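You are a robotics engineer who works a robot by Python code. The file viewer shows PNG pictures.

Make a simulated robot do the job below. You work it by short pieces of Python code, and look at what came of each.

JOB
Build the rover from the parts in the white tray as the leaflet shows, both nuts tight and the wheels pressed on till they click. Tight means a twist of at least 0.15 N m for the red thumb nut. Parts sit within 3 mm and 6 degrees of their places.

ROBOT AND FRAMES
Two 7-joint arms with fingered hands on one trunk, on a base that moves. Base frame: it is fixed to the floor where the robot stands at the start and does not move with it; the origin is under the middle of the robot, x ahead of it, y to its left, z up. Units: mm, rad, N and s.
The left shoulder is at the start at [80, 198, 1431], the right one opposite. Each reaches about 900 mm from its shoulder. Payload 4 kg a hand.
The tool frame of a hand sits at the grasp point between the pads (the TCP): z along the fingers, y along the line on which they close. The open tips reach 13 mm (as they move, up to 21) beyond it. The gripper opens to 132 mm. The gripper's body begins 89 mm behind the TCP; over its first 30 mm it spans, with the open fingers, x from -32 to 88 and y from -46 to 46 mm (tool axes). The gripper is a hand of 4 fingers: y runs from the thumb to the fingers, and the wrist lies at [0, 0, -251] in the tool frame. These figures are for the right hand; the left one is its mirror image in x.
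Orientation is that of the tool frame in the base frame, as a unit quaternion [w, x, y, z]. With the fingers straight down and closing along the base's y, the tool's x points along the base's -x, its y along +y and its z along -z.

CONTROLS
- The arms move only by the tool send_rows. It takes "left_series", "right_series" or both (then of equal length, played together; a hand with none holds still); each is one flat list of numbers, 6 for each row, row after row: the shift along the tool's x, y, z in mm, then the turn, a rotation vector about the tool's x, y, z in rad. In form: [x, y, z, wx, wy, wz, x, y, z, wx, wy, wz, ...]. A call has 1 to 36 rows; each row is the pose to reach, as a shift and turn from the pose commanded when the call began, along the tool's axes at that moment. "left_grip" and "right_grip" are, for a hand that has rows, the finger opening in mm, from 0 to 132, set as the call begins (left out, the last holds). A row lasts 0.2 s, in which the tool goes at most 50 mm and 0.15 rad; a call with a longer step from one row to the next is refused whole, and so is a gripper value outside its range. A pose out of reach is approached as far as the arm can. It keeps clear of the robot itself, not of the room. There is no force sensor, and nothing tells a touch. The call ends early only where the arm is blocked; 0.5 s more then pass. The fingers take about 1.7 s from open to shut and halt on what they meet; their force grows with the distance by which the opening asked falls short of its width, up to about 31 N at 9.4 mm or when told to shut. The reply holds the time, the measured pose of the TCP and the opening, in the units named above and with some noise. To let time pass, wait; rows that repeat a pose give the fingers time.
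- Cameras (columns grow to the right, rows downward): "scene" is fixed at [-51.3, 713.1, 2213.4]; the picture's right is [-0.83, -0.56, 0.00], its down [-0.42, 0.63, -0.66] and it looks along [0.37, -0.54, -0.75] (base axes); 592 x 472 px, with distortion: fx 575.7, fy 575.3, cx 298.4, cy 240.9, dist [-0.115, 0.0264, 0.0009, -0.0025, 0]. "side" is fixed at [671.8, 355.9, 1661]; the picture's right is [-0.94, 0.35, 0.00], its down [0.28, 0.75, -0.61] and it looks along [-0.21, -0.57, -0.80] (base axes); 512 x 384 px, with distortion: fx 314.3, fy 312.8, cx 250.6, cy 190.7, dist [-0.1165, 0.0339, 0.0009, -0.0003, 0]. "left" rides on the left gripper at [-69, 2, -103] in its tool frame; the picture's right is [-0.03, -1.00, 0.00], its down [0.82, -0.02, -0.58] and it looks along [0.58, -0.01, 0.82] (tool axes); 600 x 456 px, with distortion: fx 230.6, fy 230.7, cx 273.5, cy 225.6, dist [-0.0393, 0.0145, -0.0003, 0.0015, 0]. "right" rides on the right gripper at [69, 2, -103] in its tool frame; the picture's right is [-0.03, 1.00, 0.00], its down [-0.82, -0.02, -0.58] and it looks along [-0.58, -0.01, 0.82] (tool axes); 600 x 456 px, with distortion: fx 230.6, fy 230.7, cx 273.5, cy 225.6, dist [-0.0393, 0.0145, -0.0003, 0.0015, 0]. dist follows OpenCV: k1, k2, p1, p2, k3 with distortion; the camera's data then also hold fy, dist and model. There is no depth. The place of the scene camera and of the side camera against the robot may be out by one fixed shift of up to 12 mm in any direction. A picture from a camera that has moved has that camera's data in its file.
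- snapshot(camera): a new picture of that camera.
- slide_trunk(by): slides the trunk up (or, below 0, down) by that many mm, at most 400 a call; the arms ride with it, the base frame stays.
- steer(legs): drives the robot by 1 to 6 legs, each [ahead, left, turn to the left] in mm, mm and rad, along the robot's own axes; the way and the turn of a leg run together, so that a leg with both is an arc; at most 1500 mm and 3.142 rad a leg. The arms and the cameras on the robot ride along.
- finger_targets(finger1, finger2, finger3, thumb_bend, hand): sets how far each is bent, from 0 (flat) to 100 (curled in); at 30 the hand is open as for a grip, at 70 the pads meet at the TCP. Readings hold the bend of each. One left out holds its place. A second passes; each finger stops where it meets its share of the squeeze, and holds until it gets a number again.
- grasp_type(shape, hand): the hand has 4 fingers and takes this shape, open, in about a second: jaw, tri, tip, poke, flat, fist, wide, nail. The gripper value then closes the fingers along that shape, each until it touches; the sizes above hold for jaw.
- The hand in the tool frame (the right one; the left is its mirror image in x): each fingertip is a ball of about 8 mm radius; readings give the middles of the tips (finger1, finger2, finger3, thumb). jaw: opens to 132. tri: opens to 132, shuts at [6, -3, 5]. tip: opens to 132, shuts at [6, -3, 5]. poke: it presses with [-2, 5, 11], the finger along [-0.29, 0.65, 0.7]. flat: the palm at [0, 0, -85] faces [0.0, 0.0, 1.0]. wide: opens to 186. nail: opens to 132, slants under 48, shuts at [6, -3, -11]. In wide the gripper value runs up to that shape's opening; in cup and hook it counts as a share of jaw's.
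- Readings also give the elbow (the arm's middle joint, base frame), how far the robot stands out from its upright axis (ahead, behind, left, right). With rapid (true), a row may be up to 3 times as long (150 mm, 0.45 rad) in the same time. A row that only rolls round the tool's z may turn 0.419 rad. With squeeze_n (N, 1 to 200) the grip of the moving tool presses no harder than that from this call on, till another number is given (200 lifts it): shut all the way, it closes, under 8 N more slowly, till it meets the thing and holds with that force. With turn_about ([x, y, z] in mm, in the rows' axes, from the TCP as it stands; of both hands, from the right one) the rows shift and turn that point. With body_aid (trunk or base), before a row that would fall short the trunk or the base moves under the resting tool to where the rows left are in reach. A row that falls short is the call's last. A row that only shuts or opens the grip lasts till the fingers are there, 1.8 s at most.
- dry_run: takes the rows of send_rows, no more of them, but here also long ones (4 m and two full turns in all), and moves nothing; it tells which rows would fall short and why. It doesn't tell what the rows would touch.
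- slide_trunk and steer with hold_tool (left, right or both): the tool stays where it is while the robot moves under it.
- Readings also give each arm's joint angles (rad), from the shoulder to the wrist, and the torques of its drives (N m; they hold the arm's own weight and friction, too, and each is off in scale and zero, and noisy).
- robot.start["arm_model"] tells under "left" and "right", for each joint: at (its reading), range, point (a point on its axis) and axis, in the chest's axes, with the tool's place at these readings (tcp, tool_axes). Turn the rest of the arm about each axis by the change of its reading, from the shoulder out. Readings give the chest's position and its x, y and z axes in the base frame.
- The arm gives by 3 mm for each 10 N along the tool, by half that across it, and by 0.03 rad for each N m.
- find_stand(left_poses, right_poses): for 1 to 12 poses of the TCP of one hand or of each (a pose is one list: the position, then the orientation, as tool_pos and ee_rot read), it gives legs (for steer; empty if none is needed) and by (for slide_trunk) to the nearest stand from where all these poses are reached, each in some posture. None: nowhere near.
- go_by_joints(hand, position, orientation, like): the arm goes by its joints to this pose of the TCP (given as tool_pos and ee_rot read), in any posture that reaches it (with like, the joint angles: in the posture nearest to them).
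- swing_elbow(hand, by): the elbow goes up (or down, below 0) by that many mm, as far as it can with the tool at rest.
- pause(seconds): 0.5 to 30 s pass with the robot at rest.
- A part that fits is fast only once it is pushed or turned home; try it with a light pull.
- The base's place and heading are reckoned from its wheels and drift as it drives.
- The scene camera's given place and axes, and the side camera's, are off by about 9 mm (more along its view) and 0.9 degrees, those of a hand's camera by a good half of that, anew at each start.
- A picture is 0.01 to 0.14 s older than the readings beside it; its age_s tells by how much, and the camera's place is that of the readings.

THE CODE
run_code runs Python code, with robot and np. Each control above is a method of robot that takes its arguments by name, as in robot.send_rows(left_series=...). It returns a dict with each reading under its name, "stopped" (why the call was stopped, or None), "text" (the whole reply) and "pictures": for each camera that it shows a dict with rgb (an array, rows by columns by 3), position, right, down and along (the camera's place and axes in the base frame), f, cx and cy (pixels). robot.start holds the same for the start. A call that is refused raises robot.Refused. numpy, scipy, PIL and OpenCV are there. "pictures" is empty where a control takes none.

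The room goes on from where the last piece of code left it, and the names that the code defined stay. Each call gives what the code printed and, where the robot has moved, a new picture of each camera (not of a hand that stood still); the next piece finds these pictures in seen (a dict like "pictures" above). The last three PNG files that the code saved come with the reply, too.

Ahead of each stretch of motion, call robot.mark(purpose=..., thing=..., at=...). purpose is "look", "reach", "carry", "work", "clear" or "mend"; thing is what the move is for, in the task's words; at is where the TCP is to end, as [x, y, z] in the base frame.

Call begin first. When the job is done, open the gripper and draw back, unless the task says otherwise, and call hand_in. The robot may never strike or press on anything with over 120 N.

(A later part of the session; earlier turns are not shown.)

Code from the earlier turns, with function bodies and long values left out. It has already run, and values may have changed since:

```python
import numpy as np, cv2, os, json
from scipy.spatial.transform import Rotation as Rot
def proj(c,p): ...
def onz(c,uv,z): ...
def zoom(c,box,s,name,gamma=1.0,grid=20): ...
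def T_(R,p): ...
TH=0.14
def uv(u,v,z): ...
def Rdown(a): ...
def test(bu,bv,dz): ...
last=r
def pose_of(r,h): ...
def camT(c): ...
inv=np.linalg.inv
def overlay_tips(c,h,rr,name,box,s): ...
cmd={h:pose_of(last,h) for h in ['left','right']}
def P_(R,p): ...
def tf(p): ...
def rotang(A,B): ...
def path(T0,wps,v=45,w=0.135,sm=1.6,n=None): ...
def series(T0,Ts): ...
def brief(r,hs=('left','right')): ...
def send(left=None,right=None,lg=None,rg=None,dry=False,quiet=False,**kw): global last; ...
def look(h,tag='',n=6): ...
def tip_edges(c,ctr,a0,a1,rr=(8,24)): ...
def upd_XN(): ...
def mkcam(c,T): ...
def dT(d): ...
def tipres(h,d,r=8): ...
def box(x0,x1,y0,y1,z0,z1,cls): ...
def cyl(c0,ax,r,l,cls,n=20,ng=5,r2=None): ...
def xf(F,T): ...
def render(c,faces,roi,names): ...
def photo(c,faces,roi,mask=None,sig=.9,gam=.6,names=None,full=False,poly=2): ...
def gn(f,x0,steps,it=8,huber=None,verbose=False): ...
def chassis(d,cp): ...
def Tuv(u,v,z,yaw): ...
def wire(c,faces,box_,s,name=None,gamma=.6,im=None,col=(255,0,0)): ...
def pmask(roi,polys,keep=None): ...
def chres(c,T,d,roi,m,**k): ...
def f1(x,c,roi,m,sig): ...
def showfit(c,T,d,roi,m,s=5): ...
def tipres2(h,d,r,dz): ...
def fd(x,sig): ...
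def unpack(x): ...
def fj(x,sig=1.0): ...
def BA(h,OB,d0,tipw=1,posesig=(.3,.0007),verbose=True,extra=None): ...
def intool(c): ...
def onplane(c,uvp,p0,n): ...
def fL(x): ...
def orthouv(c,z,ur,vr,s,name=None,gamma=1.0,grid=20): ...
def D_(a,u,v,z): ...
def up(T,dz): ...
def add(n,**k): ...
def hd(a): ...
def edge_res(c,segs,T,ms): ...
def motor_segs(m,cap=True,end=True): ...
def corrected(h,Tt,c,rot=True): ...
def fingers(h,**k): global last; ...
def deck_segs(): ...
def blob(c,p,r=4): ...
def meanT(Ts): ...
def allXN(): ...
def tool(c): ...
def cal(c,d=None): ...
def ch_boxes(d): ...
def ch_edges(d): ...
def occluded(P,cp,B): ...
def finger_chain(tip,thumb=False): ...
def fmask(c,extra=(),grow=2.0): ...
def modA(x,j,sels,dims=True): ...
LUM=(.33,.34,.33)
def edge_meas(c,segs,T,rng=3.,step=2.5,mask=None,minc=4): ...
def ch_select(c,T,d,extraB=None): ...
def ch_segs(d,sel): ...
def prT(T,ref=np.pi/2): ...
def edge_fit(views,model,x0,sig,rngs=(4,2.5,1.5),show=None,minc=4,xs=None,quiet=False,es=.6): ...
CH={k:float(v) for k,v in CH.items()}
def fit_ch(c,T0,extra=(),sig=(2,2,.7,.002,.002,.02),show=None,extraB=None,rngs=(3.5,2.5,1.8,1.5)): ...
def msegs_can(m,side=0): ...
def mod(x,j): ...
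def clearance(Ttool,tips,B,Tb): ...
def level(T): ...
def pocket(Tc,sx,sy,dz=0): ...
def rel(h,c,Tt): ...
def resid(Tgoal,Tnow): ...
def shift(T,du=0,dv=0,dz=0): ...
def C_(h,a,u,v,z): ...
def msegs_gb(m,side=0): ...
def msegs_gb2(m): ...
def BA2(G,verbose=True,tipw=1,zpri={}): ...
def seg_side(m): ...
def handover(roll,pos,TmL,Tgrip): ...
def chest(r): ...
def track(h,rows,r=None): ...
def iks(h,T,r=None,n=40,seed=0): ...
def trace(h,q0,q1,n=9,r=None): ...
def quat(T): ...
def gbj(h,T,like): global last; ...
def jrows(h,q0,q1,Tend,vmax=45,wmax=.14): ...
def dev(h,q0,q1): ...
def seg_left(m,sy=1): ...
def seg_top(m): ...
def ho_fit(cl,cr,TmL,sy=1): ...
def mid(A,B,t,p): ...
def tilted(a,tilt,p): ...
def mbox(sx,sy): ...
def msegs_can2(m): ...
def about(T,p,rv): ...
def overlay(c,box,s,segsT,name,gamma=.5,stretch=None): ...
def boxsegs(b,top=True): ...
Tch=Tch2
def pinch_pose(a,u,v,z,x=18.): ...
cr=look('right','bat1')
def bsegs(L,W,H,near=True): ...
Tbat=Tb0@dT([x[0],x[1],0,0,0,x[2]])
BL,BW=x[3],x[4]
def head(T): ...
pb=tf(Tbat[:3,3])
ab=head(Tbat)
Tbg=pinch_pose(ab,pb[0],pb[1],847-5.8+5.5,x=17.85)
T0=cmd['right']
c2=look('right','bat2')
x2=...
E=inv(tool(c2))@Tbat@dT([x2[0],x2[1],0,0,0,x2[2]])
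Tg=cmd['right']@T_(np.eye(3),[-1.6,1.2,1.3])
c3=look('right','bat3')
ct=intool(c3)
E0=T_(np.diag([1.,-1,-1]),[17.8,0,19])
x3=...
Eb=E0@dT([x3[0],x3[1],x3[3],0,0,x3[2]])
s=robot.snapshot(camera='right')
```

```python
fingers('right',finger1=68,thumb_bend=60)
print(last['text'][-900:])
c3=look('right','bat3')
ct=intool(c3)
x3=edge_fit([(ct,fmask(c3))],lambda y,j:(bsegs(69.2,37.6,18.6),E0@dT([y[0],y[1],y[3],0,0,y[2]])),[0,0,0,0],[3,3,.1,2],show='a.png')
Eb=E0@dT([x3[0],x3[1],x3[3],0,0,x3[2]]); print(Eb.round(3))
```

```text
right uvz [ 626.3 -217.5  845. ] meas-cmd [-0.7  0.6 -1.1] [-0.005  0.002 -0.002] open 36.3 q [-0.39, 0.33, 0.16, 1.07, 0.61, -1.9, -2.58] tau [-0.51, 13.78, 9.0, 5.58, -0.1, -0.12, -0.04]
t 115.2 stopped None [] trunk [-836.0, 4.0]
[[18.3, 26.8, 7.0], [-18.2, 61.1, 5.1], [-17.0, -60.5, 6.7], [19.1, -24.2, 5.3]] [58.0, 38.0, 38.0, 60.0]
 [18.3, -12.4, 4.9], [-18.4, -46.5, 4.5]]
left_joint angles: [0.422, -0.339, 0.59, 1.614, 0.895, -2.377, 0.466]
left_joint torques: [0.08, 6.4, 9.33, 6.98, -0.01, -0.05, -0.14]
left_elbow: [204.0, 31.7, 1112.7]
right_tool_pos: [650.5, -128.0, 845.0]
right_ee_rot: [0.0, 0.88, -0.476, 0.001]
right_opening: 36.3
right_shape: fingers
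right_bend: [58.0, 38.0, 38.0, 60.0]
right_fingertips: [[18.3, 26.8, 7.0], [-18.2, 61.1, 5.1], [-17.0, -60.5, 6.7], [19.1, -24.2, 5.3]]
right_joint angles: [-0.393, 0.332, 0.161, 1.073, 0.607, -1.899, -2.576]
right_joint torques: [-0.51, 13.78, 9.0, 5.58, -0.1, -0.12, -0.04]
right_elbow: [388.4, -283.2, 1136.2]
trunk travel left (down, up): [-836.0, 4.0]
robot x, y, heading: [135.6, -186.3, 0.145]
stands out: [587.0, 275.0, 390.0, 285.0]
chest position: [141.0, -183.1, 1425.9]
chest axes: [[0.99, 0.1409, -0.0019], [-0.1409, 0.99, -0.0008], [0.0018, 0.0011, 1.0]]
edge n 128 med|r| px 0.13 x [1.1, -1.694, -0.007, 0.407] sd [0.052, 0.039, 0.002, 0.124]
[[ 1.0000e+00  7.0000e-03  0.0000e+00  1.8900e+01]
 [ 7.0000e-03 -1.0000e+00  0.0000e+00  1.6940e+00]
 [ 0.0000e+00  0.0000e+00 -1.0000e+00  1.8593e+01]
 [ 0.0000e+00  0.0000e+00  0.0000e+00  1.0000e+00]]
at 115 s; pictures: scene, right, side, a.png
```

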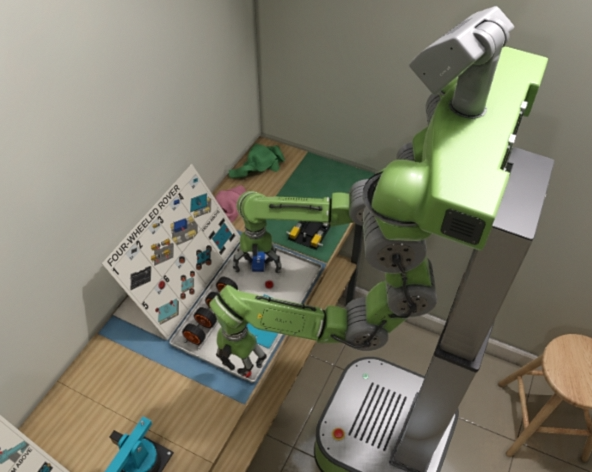

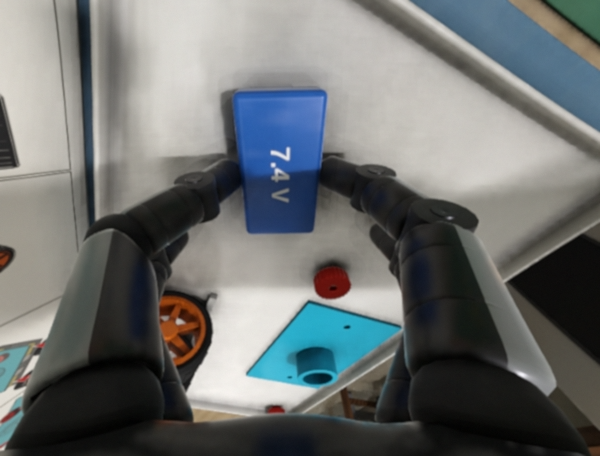

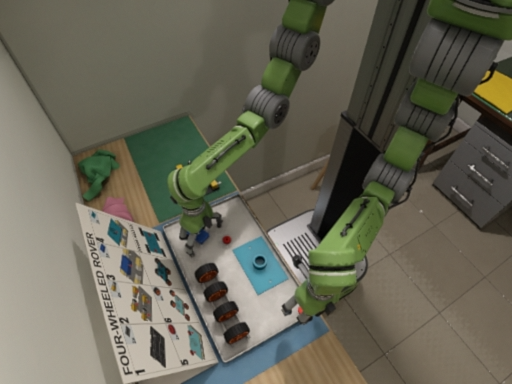

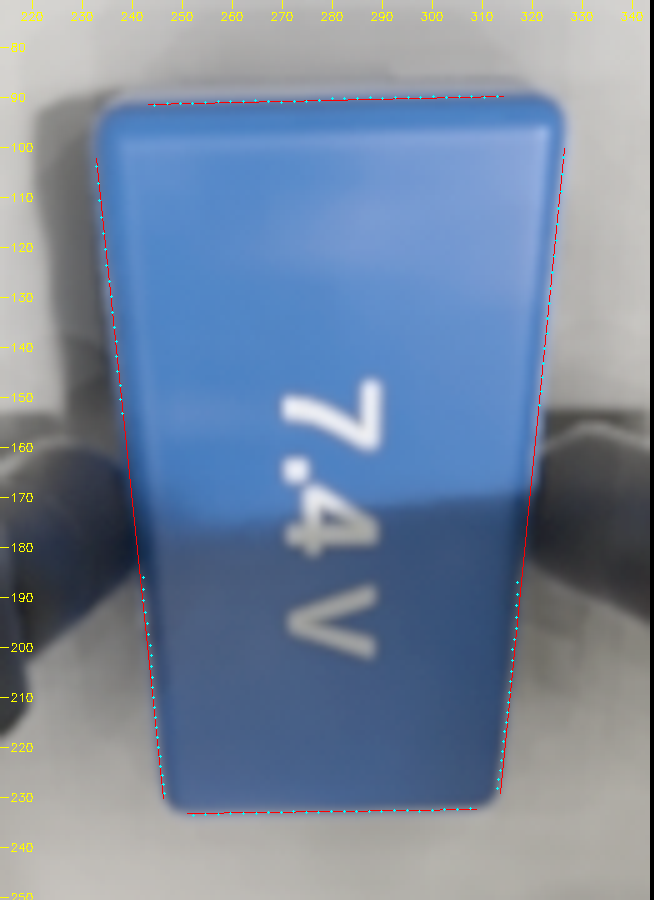

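```python
Tcl=level(Tch); print(prT(Tcl),head(Tcl))
Tbay=Tcl@T_(Rot.from_euler('z',np.pi).as_matrix(),[0,0,0]) if abs(head(Tcl)-90)<20 else Tcl
print(head(Tbay),tf(Tbay[:3,3]))
robot.mark(purpose='carry',thing='battery',at=(Tbay@inv(Eb))[:3,3].tolist())
T0=cmd['right']
r=send(right=path(T0,[(up(T0,8),6),(up(T0,22),12)]))
c4=look('right','bat4')
def fit_bat(c,E,show=None):
    x=edge_fit([(intool(c),fmask(c))],lambda y,j:(bsegs(69.2,37.6,18.6),E@dT([0,0,13,0,0,0])@dT(y)@dT([0,0,-13,0,0,0])),np.zeros(6),[2,2,1,.02,.1,.1],show=show)
    return E@dT([0,0,13,0,0,0])@dT(x)@dT([0,0,-13,0,0,0])
Eb2=fit_bat(c4,Eb,'a.png'); print(Eb2.round(3)); print(last['right_fingertips'])
```

```text
([549.29, -443.7, 826.76], [0.0, 0.0, 0.002]) 90.11497324453975
270.1149732445397 [ 549.28707865 -443.69545171  826.75856612]
right uvz [ 627.2 -217.9  868.4] meas-cmd [0.3 0.2 0.3] [-0.004 -0.001 -0.002] open 36.4 q [-0.39, 0.3, 0.21, 1.12, 0.66, -2.0, -2.53] tau [-0.64, 14.32, 9.59, 5.92, -0.03, -0.16, 0.01]
t 116.5 stopped None [] trunk [-836.0, 4.0]
edge n 130 med|r| px 0.18 x [1.163, -0.369, 0.072, 0.017, 0.079, 0.004] sd [0.145, 0.059, 0.134, 0.012, 0.01, 0.002]
[[ 9.9700e-01  4.0000e-03  7.9000e-02  1.9031e+01]
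 [ 2.0000e-03 -1.0000e+00  1.8000e-02  1.8430e+00]
 [ 7.9000e-02 -1.7000e-02 -9.9700e-01  1.8478e+01]
 [ 0.0000e+00  0.0000e+00  0.0000e+00  1.0000e+00]]
[[18.0, 26.7, 7.3], [-18.2, 61.1, 5.1], [-17.0, -60.5, 6.7], [19.1, -24.2, 5.3]]
at 117 s; pictures: scene, right, side, a.png
```

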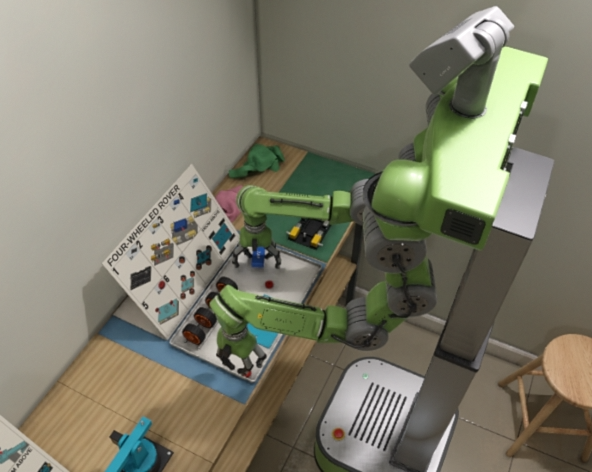

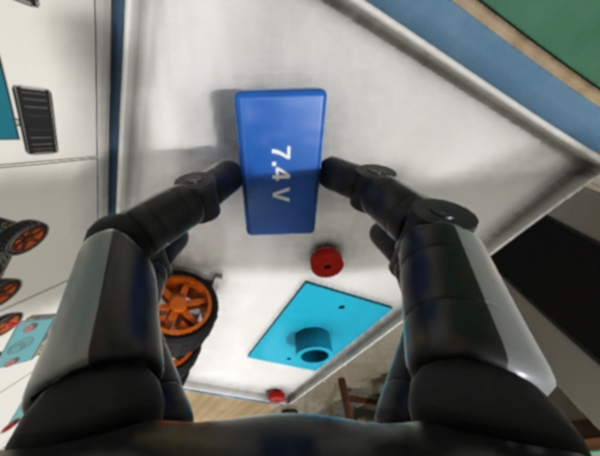

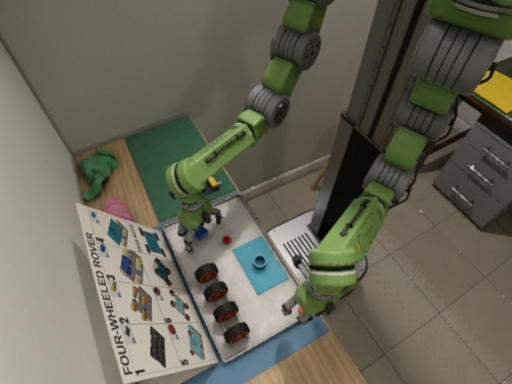

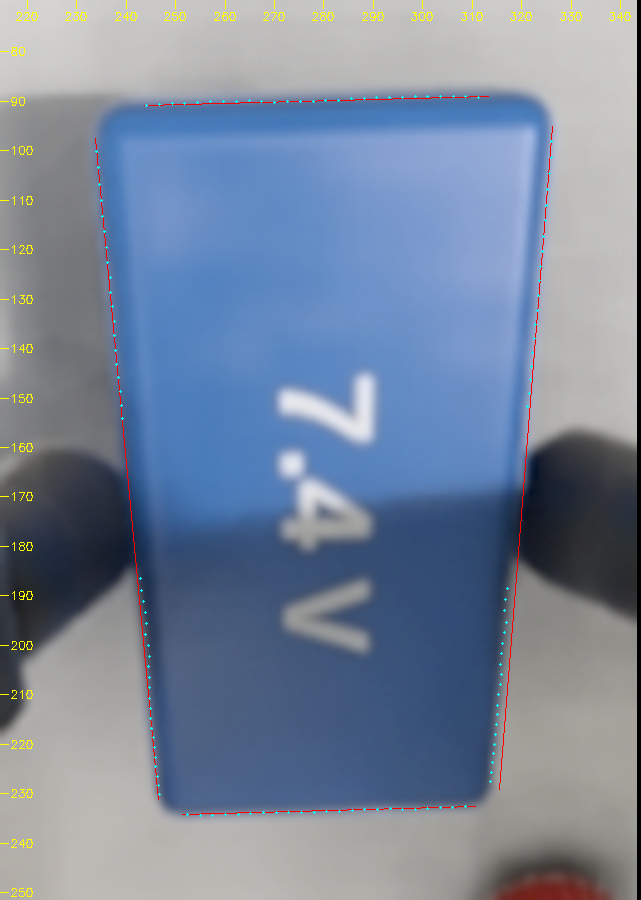

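```python
Ebl=T_(np.diag([1.,-1,-1]),[18.8,1.6,18.6])
Tfin=Tbay@inv(Ebl)
T0=cmd['right']
Th=up(Tfin,24)
rows=path(T0,[(up(T0,25),25),(up(Tfin,56),38),(Th,14)])
r=send(right=rows)
cr=look('right','bat5')
Eb2=fit_bat(cr,Eb2,'b.png'); print(Eb2.round(3))
def hull(c,pts,grow=3):
    p=proj(c,np.array(pts,float)); h=cv2.convexHull(np.float32(p))[:,0]; m=h.mean(0); return h+(h-m)/np.linalg.norm(h-m,axis=1,keepdims=True)*grow
def boxpts(b,T): 
    P=np.array([[x,y,z] for x in b[0:2] for y in b[2:4] for z in b[4:6]],float); return P@T[:3,:3].T+T[:3,3]
MB=np.array([mbox(1,1),mbox(-1,-1),mbox(1,-1),mbox(-1,1)])
MM=[hull(intool(cr),boxpts([-34.6,34.6,-18.8,18.8,0,18.6],Eb2))]
Tch2=fit_ch(cr,Tch,MM,show='a.png',extraB=MB)
def residb(Tg,Tn):
    E=inv(Tg)@Tn; print('off',E[:3,3].round(2),'rot',Rot.from_matrix(E[:3,:3]).as_rotvec().round(4))
RZ=T_(Rot.from_euler('z',np.pi).as_matrix(),[0,0,0])
residb(level(Tch2)@RZ,tool(cr)@Eb2)
```

```text
right uvz [ 550.5 -425.4  869.5] meas-cmd [-0.3 -0.5  0.1] [ 0.003 -0.     0.002] open 36.4 q [0.08, -0.12, 0.34, 1.53, 0.77, -2.18, -2.45] tau [-1.09, 8.32, 8.57, 6.63, -0.17, -0.04, -0.06]
t 119.0 stopped None [] trunk [-836.0, 4.0]
edge n 127 med|r| px 0.18 x [-1.809, 0.079, -1.139, -0.003, 0.029, -0.001] sd [0.143, 0.046, 0.132, 0.012, 0.01, 0.002]
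[[ 9.9400e-01  4.0000e-03  1.0900e-01  1.6757e+01]
 [ 3.0000e-03 -1.0000e+00  1.5000e-02  1.7740e+00]
 [ 1.0900e-01 -1.5000e-02 -9.9400e-01  1.9432e+01]
 [ 0.0000e+00  0.0000e+00  0.0000e+00  1.0000e+00]]
edge n 160 med|r| px 0.28 x [-0.039, 0.962, -0.17, -0.001, -0.001, 0.004] sd [0.049, 0.105, 0.18, 0.002, 0.002, 0.002]
chassis ([548.32, -443.74, 826.59], [-0.0013, -0.0002, 0.0057])
off [-2.09  0.3  23.43] rot [ 0.0157  0.1107 -0.0047]
at 119 s; pictures: scene, right, side, b.png, a.png
```

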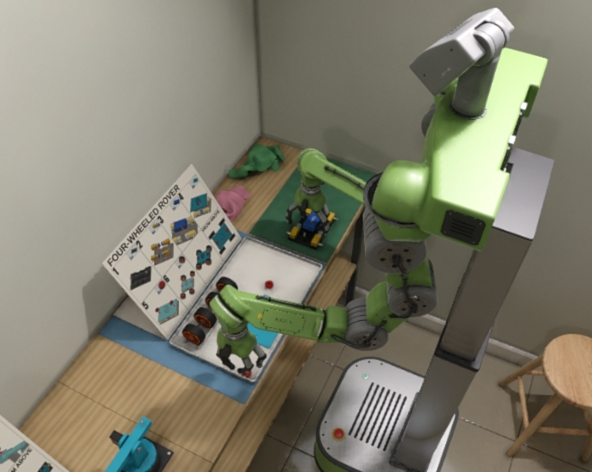

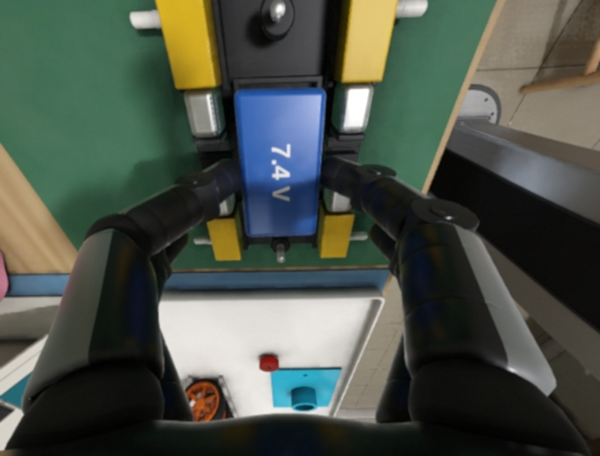

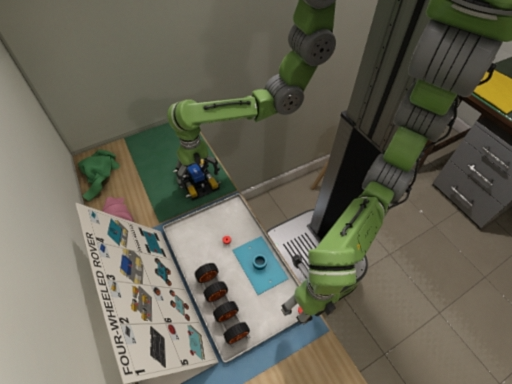

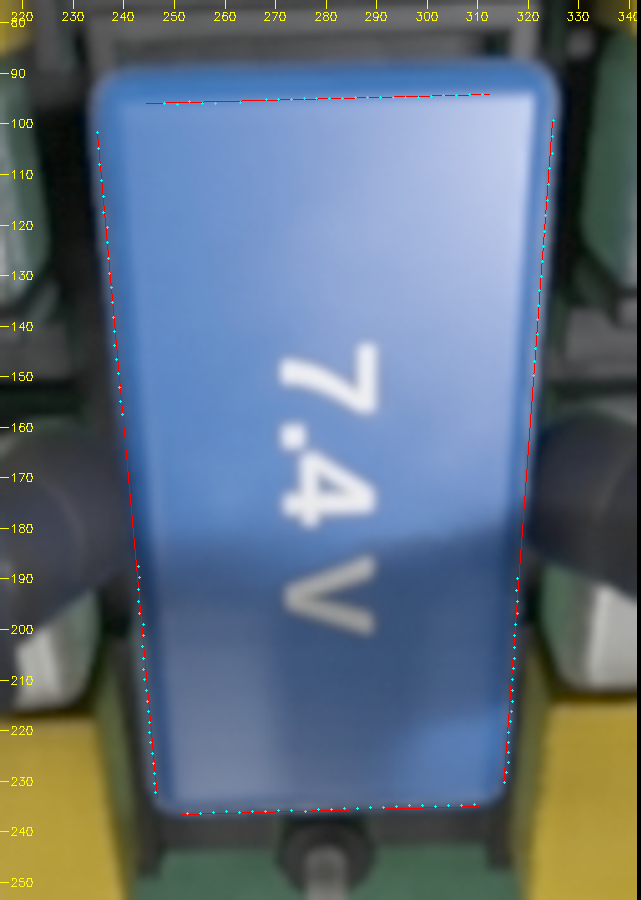

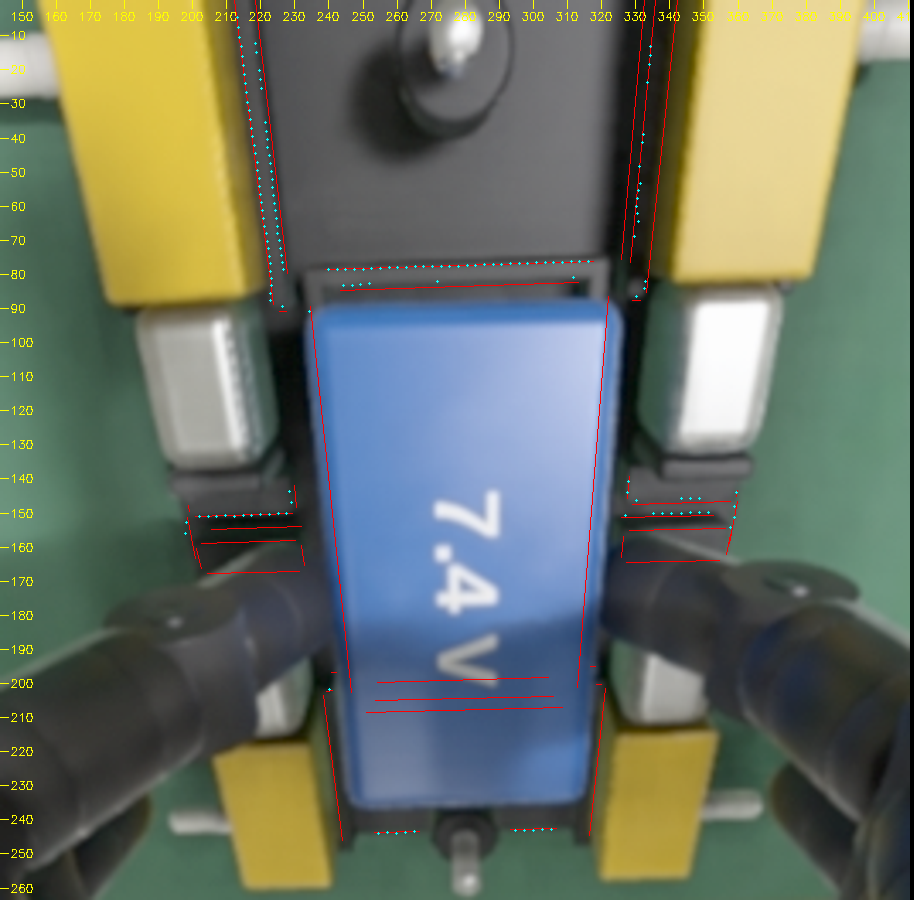

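```python
def bsegs2(L,W,H):
    l,w=L/2,W/2; m=3
    return [((-l+m,w,H-.5),(l-m,w,H-.5),LUM,(0,-1,0)),((-l+m,-w,H-.5),(l-m,-w,H-.5),LUM,(0,1,0)),((-l+.5,-w+m,H-.3),(-l+.5,w-m,H-.3),LUM,(1,0,0)),((l-.3,-w+m,.5),(l-.3,w-m,.5),LUM,(0,0,1)),((l-1.,-w+m,H-.2),(l-1.,w-m,H-.2),LUM,(-1,0,0))]
Pv=dT([0,0,12.3,0,0,0]); E1=T_(np.diag([1.,-1,-1]),[18.9,1.7,18.6])
mod=lambda y:E1@Pv@dT(y[:6])@inv(Pv)
x=edge_fit([(intool(cr),fmask(cr))],lambda y,j:(bsegs2(68.5+y[6],36.5+y[7],18.6),mod(y)),np.zeros(8),[.6,1,.5,.02,.15,.1,1,1],xs=[0,0,0,0,.08,0,0,0],rngs=(2.5,2,1.5),show='b.png',minc=2)
Eb2=mod(x); residb(level(Tch2)@RZ,tool(cr)@Eb2)
Tch=Tch2; Tbay=level(Tch)@RZ
B=np.vstack([ch_boxes(CH),MB])
for dx in (0,.6):
  for h in (3,4.2):
    Tt=Tbay@dT([dx,0,h,0,0,0])@Pv@dT([0,0,0,0,x[4]-.07,0])@inv(Pv)@dT([0,0,0,0,0,0])@inv(E1@Pv@dT([x[0],x[1],x[2],0,x[4],x[5]])@inv(Pv))
    print(dx,h,clearance(Tt,last['right_fingertips'],B,level(Tch)))
```

```text
edge n 131 med|r| px 0.12 x [-0.004, -0.009, 0.235, 0.025, 0.121, -0.011, 0.4, 1.813] sd [0.197, 0.048, 0.446, 0.013, 0.009, 0.002, 0.345, 0.181]
off [-1.42  0.68 24.59] rot [ 0.0262  0.1227 -0.0119]
0 3 [(-1.3, 22, [1.0, 25.0, 14.0]), (2.5, 25, [37.0, 59.0, 25.0]), (3.8, 13, [36.0, -62.0, 12.0]), (-0.6, 27, [1.0, -31.0, 23.0])]
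0 4.2 [(-1.0, 25, [1.0, 29.0, 23.0]), (2.7, 25, [37.0, 59.0, 24.0]), (4.3, 13, [36.0, -62.0, 13.0]), (-0.4, 27, [1.0, -31.0, 25.0])]
0.6 3 [(-1.3, 22, [-0.0, 25.0, 14.0]), (2.5, 25, [37.0, 59.0, 25.0]), (3.8, 13, [36.0, -62.0, 12.0]), (-0.0, 27, [0.0, -31.0, 23.0])]
0.6 4.2 [(-0.4, 25, [0.0, 29.0, 23.0]), (2.7, 25, [36.0, 59.0, 24.0]), (4.3, 13, [36.0, -62.0, 13.0]), (0.2, 27, [0.0, -31.0, 25.0])]
at 119 s; pictures: b.png
```

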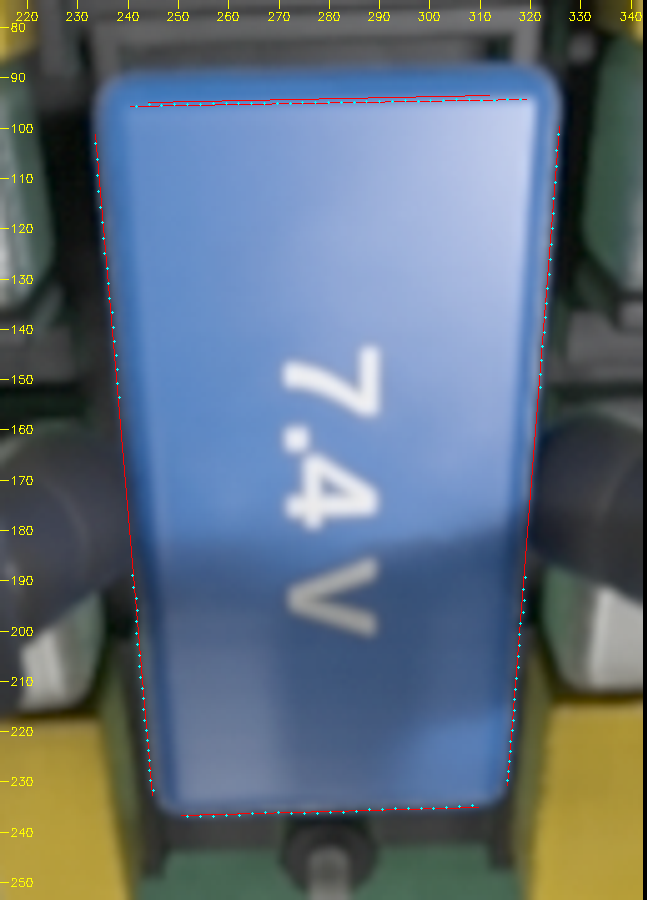

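```python
th=0.10
Ebx=E1@Pv@dT([0,0,0,0,th,-0.007])@inv(Pv)
def bgoal(dx,h): return Tbay@dT([dx,0,h,0,0,0])@Pv@dT([0,0,0,0,th-.07,0])@inv(Pv)@inv(Ebx)
Tg=rel('right',cr,bgoal(.8,4.0)); T0=cmd['right']
r=send(right=path(T0,[(up(Tg,14),5),(Tg,5)])+[Tg])
cr=look('right','bat6')
MM=[hull(intool(cr),boxpts([-34.6,34.6,-18.8,18.8,0,18.6],Ebx))]
Tch2=fit_ch(cr,Tch,MM,extraB=MB)
residb(level(Tch2)@RZ,tool(cr)@Ebx); print(last['right_fingertips'])
zoom(cr,(190,60,370,280),4,'b.png',gamma=.55)
```

```text
right uvz [ 551.  -424.5  847.6] meas-cmd [ 0.7  0.7 -0.1] [ 0.003  0.    -0.   ] open 36.4 q [0.02, -0.09, 0.29, 1.49, 0.64, -2.08, -2.48] tau [-0.74, 8.74, 8.19, 6.33, -0.56, -0.25, -0.04]
t 120.7 stopped None [] trunk [-836.0, 4.0]
edge n 222 med|r| px 0.18 x [0.142, -0.877, 0.335, -0.001, 0.001, 0.001] sd [0.04, 0.054, 0.138, 0.002, 0.001, 0.001]
chassis ([549.2, -443.59, 826.92], [-0.0019, 0.0011, 0.007])
off [0.61 0.19 3.35] rot [-0.0005  0.0298 -0.0046]
[[18.0, 26.7, 7.3], [-18.2, 61.1, 5.1], [-17.0, -60.5, 6.7], [19.1, -24.2, 5.3]]
at 121 s; pictures: scene, right, side, b.png
```

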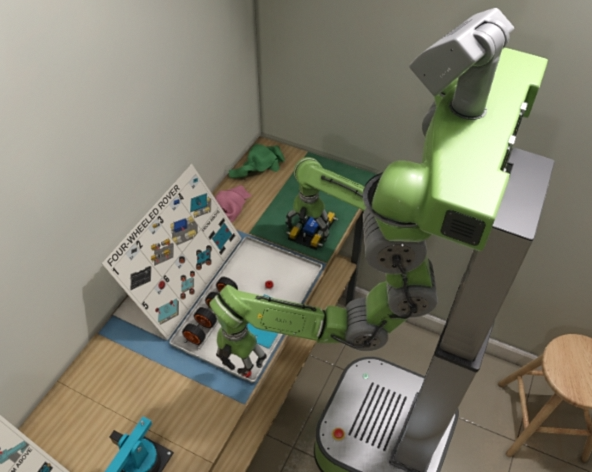

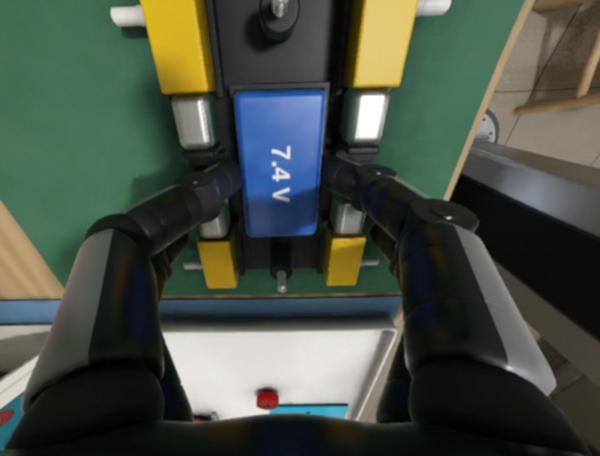

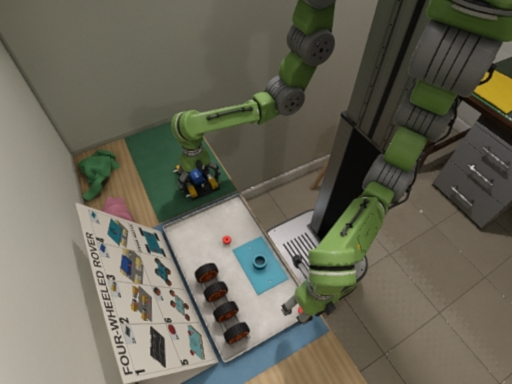

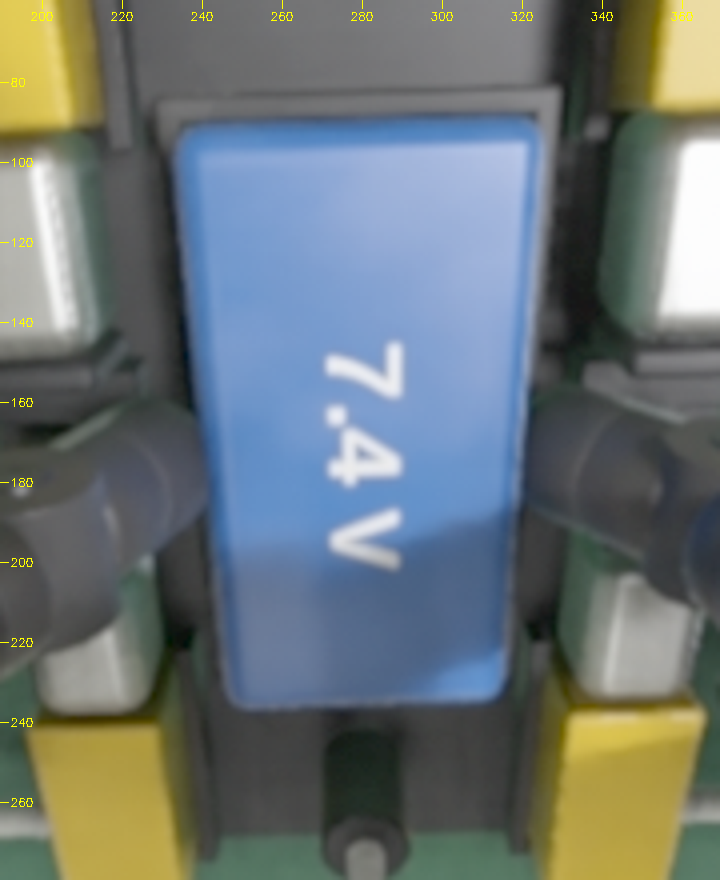

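```python
T0=cmd['right']
robot.mark(purpose='clear',thing='battery',at=up(T0,55)[:3,3].tolist())
fingers('right',finger1=56,thumb_bend=58)
c5=look('right','bat7')
zoom(c5,(190,60,370,280),4,'b.png',gamma=.55)
```

```text
right uvz [ 550.8 -425.6  847.9] meas-cmd [ 0.5 -0.4  0.2] [ 0.003  0.    -0.   ] open 42.0 q [0.02, -0.09, 0.29, 1.49, 0.64, -2.08, -2.48] tau [-0.74, 7.94, 7.4, 5.73, -0.08, -0.19, -0.01]
t 122.0 stopped None [] trunk [-836.0, 4.0]
[[17.7, 27.5, 7.3], [-18.2, 61.1, 5.1], [-17.0, -60.5, 6.7], [19.8, -29.0, 5.0]] [57.0, 38.0, 38.0, 57.0]
at 122 s; pictures: scene, right, side, b.png
```

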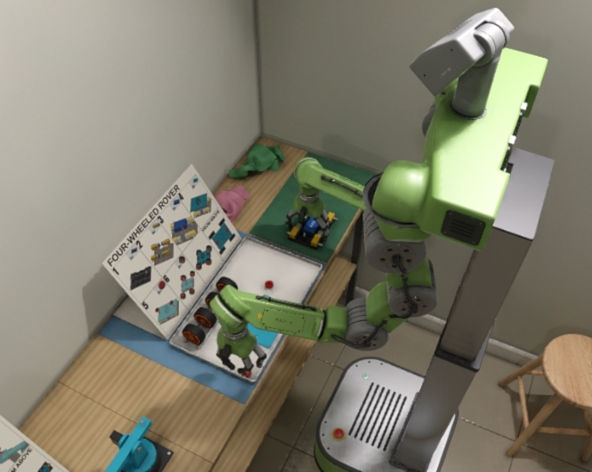

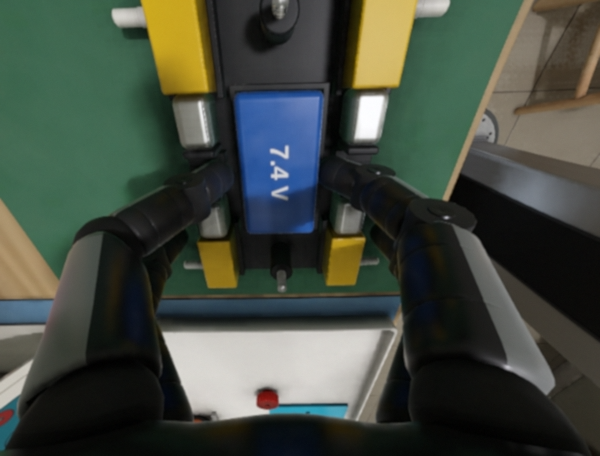

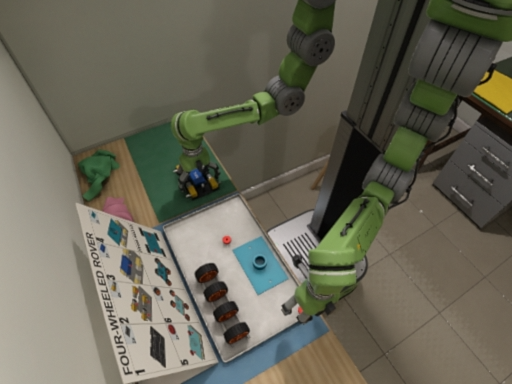

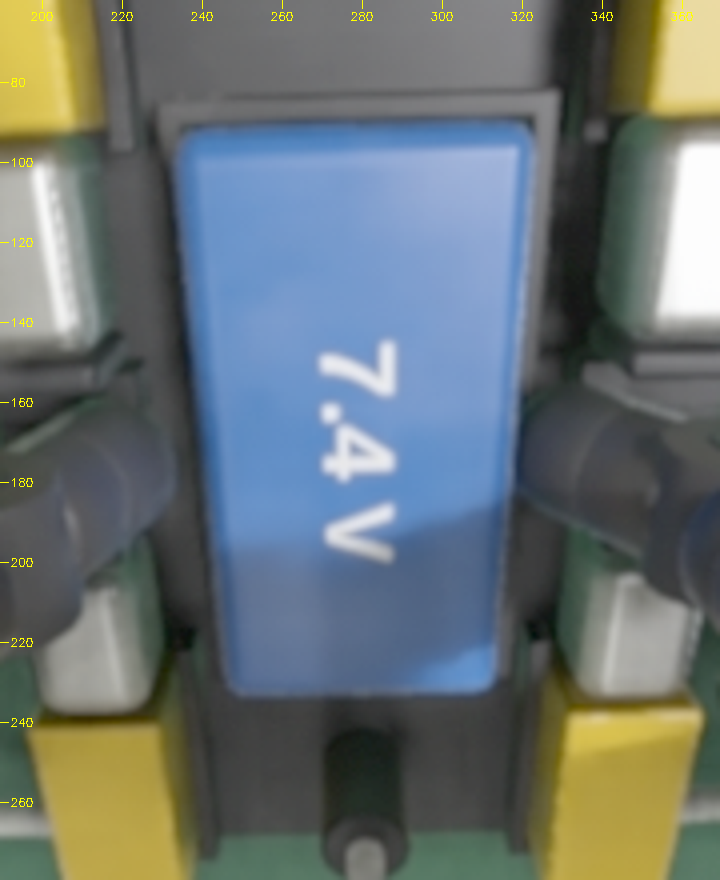

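```python
T0=cmd['right']
Ta=T0@T_(np.eye(3),[0,1.2,-7])
r=send(right=path(T0,[(Ta,6),(up(Ta,18),12),(up(Ta,48),25)]),quiet=True)
c6=look('right','batdone')
zoom(c6,(170,40,390,280),4,'b.png',gamma=.6)
Tdg=D_(270,512.8,-61.3,851.3)
robot.mark(purpose='reach',thing='deck',at=Tdg[:3,3].tolist())
T0=cmd['right']
rows=path(T0,[up(Tdg,62),(up(Tdg,36),20)])
r=send(right=rows,rg=54)
cr=look('right','dk1')
zoom(cr,(130,0,430,330),3,'a.png',gamma=.9)
```

```text
right uvz [513.  -61.3 886.8] meas-cmd [ 0.2  0.  -0.5] [-0.004 -0.001  0.003] open 53.8 q [-0.81, 0.2, 0.4, 1.08, 0.7, -2.08, -1.63] tau [-0.69, 12.78, 10.15, 6.35, -0.15, -0.02, -0.07]
t 126.5 stopped None [] trunk [-836.0, 4.0]
at 126 s; pictures: scene, right, side, b.png, a.png
```

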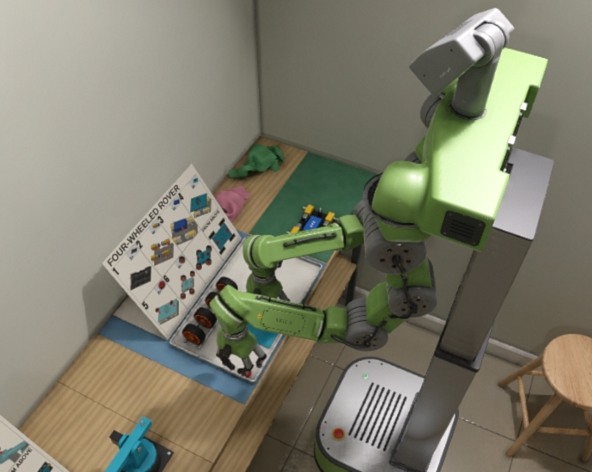

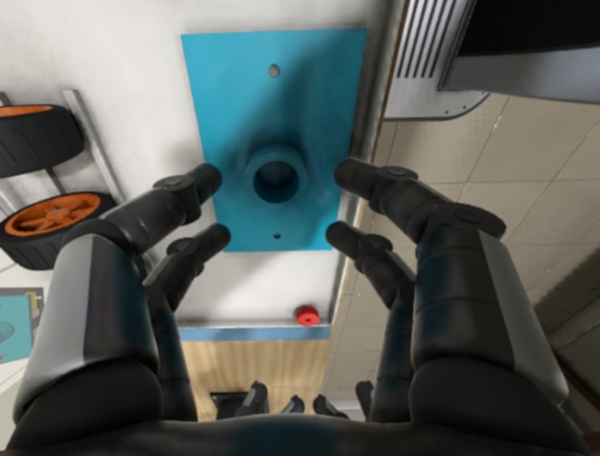

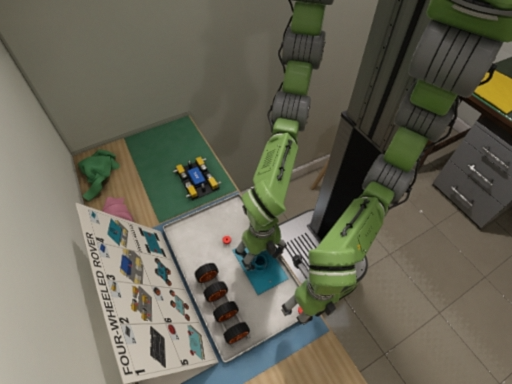

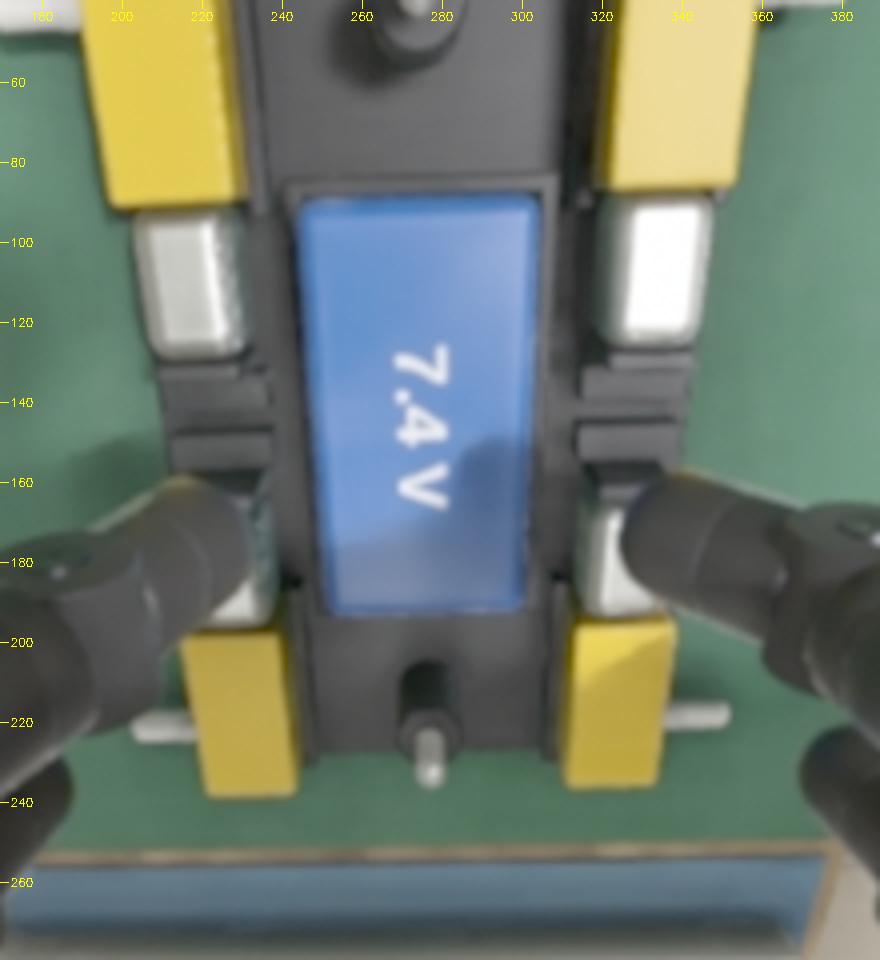

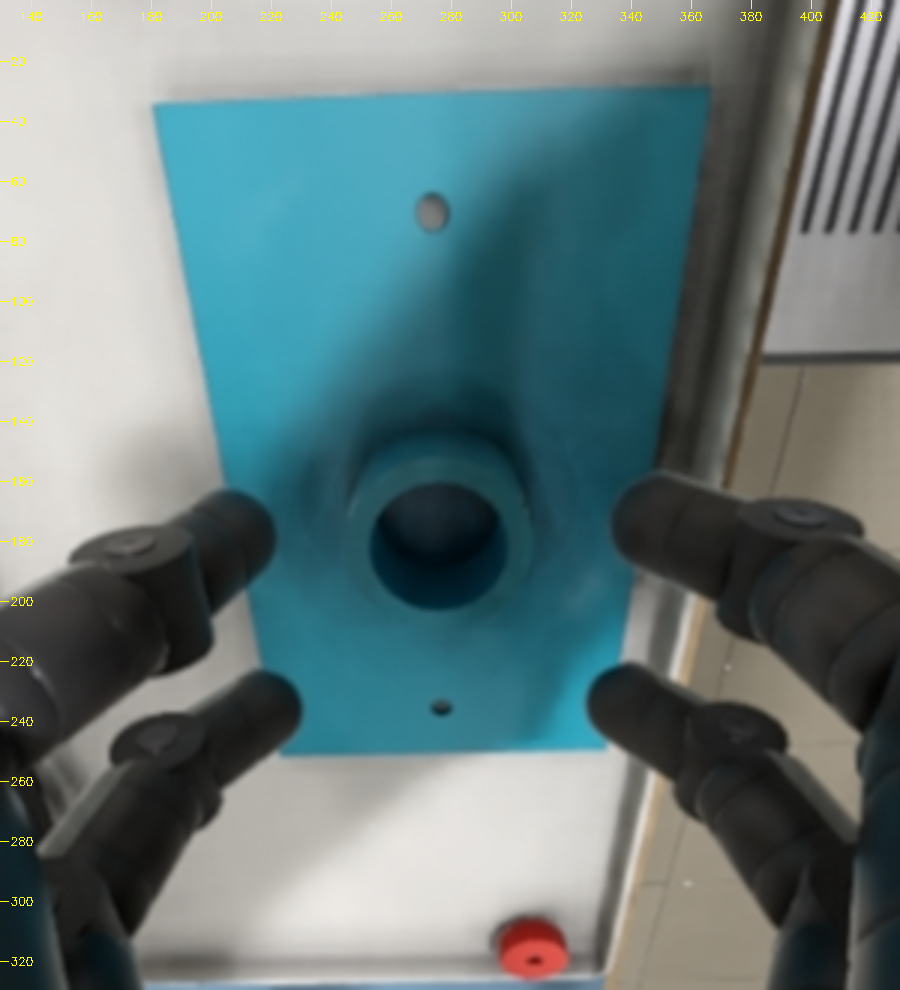

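```python
TEAL=(-1,.5,.5)
def circ(cx,cy,z,r,col=None,sgn=0,n=16,a0=0,a1=360):
    an=np.radians(np.linspace(a0,a1,n+1)); k=1/np.cos((an[1]-an[0])/2)**.66; P=np.c_[cx+r*k*np.cos(an),cy+r*k*np.sin(an),np.full(n+1,z)]
    out=[]
    for i in range(n):
        m=(an[i]+an[i+1])/2
        out.append((P[i],P[i+1],col)+(((sgn*np.cos(m),sgn*np.sin(m),0),) if sgn else ()))
    return out
def dsegs(L,W,hx,hr,kr,kh,knob=True,col=TEAL):
    l,w=L/2,W/2; m=2
    S=[((-l+m,w,0),(l-m,w,0),col,(0,-1,0)),((-l+m,-w,0),(l-m,-w,0),col,(0,1,0)),((-l,-w+m,0),(-l,w-m,0),col,(1,0,0)),((l,-w+m,0),(l,w-m,0),col,(-1,0,0))]
    S+=circ(hx,0,0,hr,col,1,12)+circ(-hx,0,0,hr,col,1,10)
    if knob: S+=circ(0,0,kh,kr,LUM,1,20)
    return S
Td0=T_(Rot.from_euler('z',TH+np.radians(270)).as_matrix(),uv(512.8,-61.3,831.5))
cc=cal(cr)
x=edge_fit([(cc,fmask(cr))],lambda y,j:(dsegs(*y[3:9]),Td0@dT([y[0],y[1],0,0,0,y[2]])),[0,0,0,156,100,60,3.3,13,22],[3,3,.1,3,3,2,1,2,4],show='a.png',rngs=(6,4,2.5,1.5),minc=2)
Td=Td0@dT([x[0],x[1],0,0,0,x[2]]); DK=x[3:9]; print(tf(Td[:3,3]),head(Td))
print([tf(onz(cc,p,831.5+DK[5])).round(1) for p in [(245.5,178),(307.5,177),(276.5,152)]])
```

```text
edge n 268 med|r| px 0.11 x [0.104, 0.036, 0.001, 155.537, 100.003, 59.815, 2.956, 14.649, 23.415] sd [0.058, 0.046, 0.001, 0.118, 0.088, 0.131, 0.093, 0.063, 0.226]
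[512.83552043 -61.40437378 831.5       ] 270.06464924309535
[array([531.8, -65.2, 854.9]), array([492.9, -64.9, 854.9]), array([512.1, -81.1, 854.9])]
at 126 s; pictures: a.png
```

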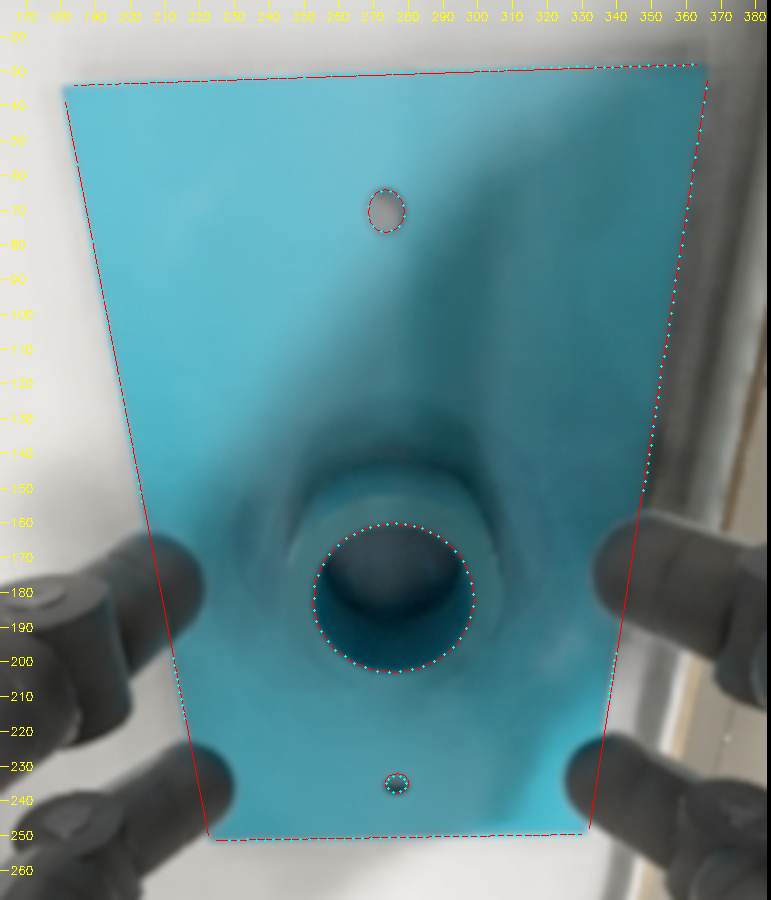

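```python
pd=tf(Td[:3,3]); Tdg=D_(head(Td),pd[0],pd[1],852.0)
Tg=rel('right',cr,Tdg); T0=cmd['right']
r=send(right=path(T0,[(up(Tg,12),16),(Tg,9)]),rg=40,quiet=True)
r=send(right=[Tg],rg=0,squeeze_n=14); print(last['right_fingertips'])
c7=look('right','dk2')
def fit_deck(c,E,show=None,sig=(3,3,2,.05,.05,.1),rngs=(6,4,2.5,1.5),col=TEAL):
    x=edge_fit([(intool(c),fmask(c))],lambda y,j:(dsegs(*DK,col=col),E@dT(y)),np.zeros(6),sig,show=show,rngs=rngs,minc=2); return E@dT(x)
Ed=fit_deck(c7,inv(tool(c7))@Td,'a.png'); print(Ed.round(3))
```

```text
right uvz [513.1 -61.2 851.6] meas-cmd [ 0.1  0.7 -0.8] [-0.002  0.005 -0.004] open 20.3 q [-0.8, 0.24, 0.32, 1.02, 0.63, -1.92, -1.71] tau [-0.8, 13.51, 10.2, 6.5, -0.07, -0.1, -0.02]
t 129.2 stopped None [] trunk [-833.0, 7.0]
[[18.4, 16.7, 5.1], [-18.1, 16.9, 5.0], [-18.2, -16.4, 5.6], [18.0, -16.8, 4.5]]
edge n 269 med|r| px 0.11 x [-0.349, -0.239, 1.704, 0.004, 0.002, 0.006] sd [0.021, 0.053, 0.058, 0.002, 0.001, 0.001]
[[ 1.0000e+00 -1.3000e-02 -0.0000e+00  2.2900e-01]
 [-1.3000e-02 -1.0000e+00  1.0000e-02  3.9200e-01]
 [-1.0000e-03 -1.0000e-02 -1.0000e+00  1.9162e+01]
 [ 0.0000e+00  0.0000e+00  0.0000e+00  1.0000e+00]]
at 129 s; pictures: scene, right, side, a.png
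```

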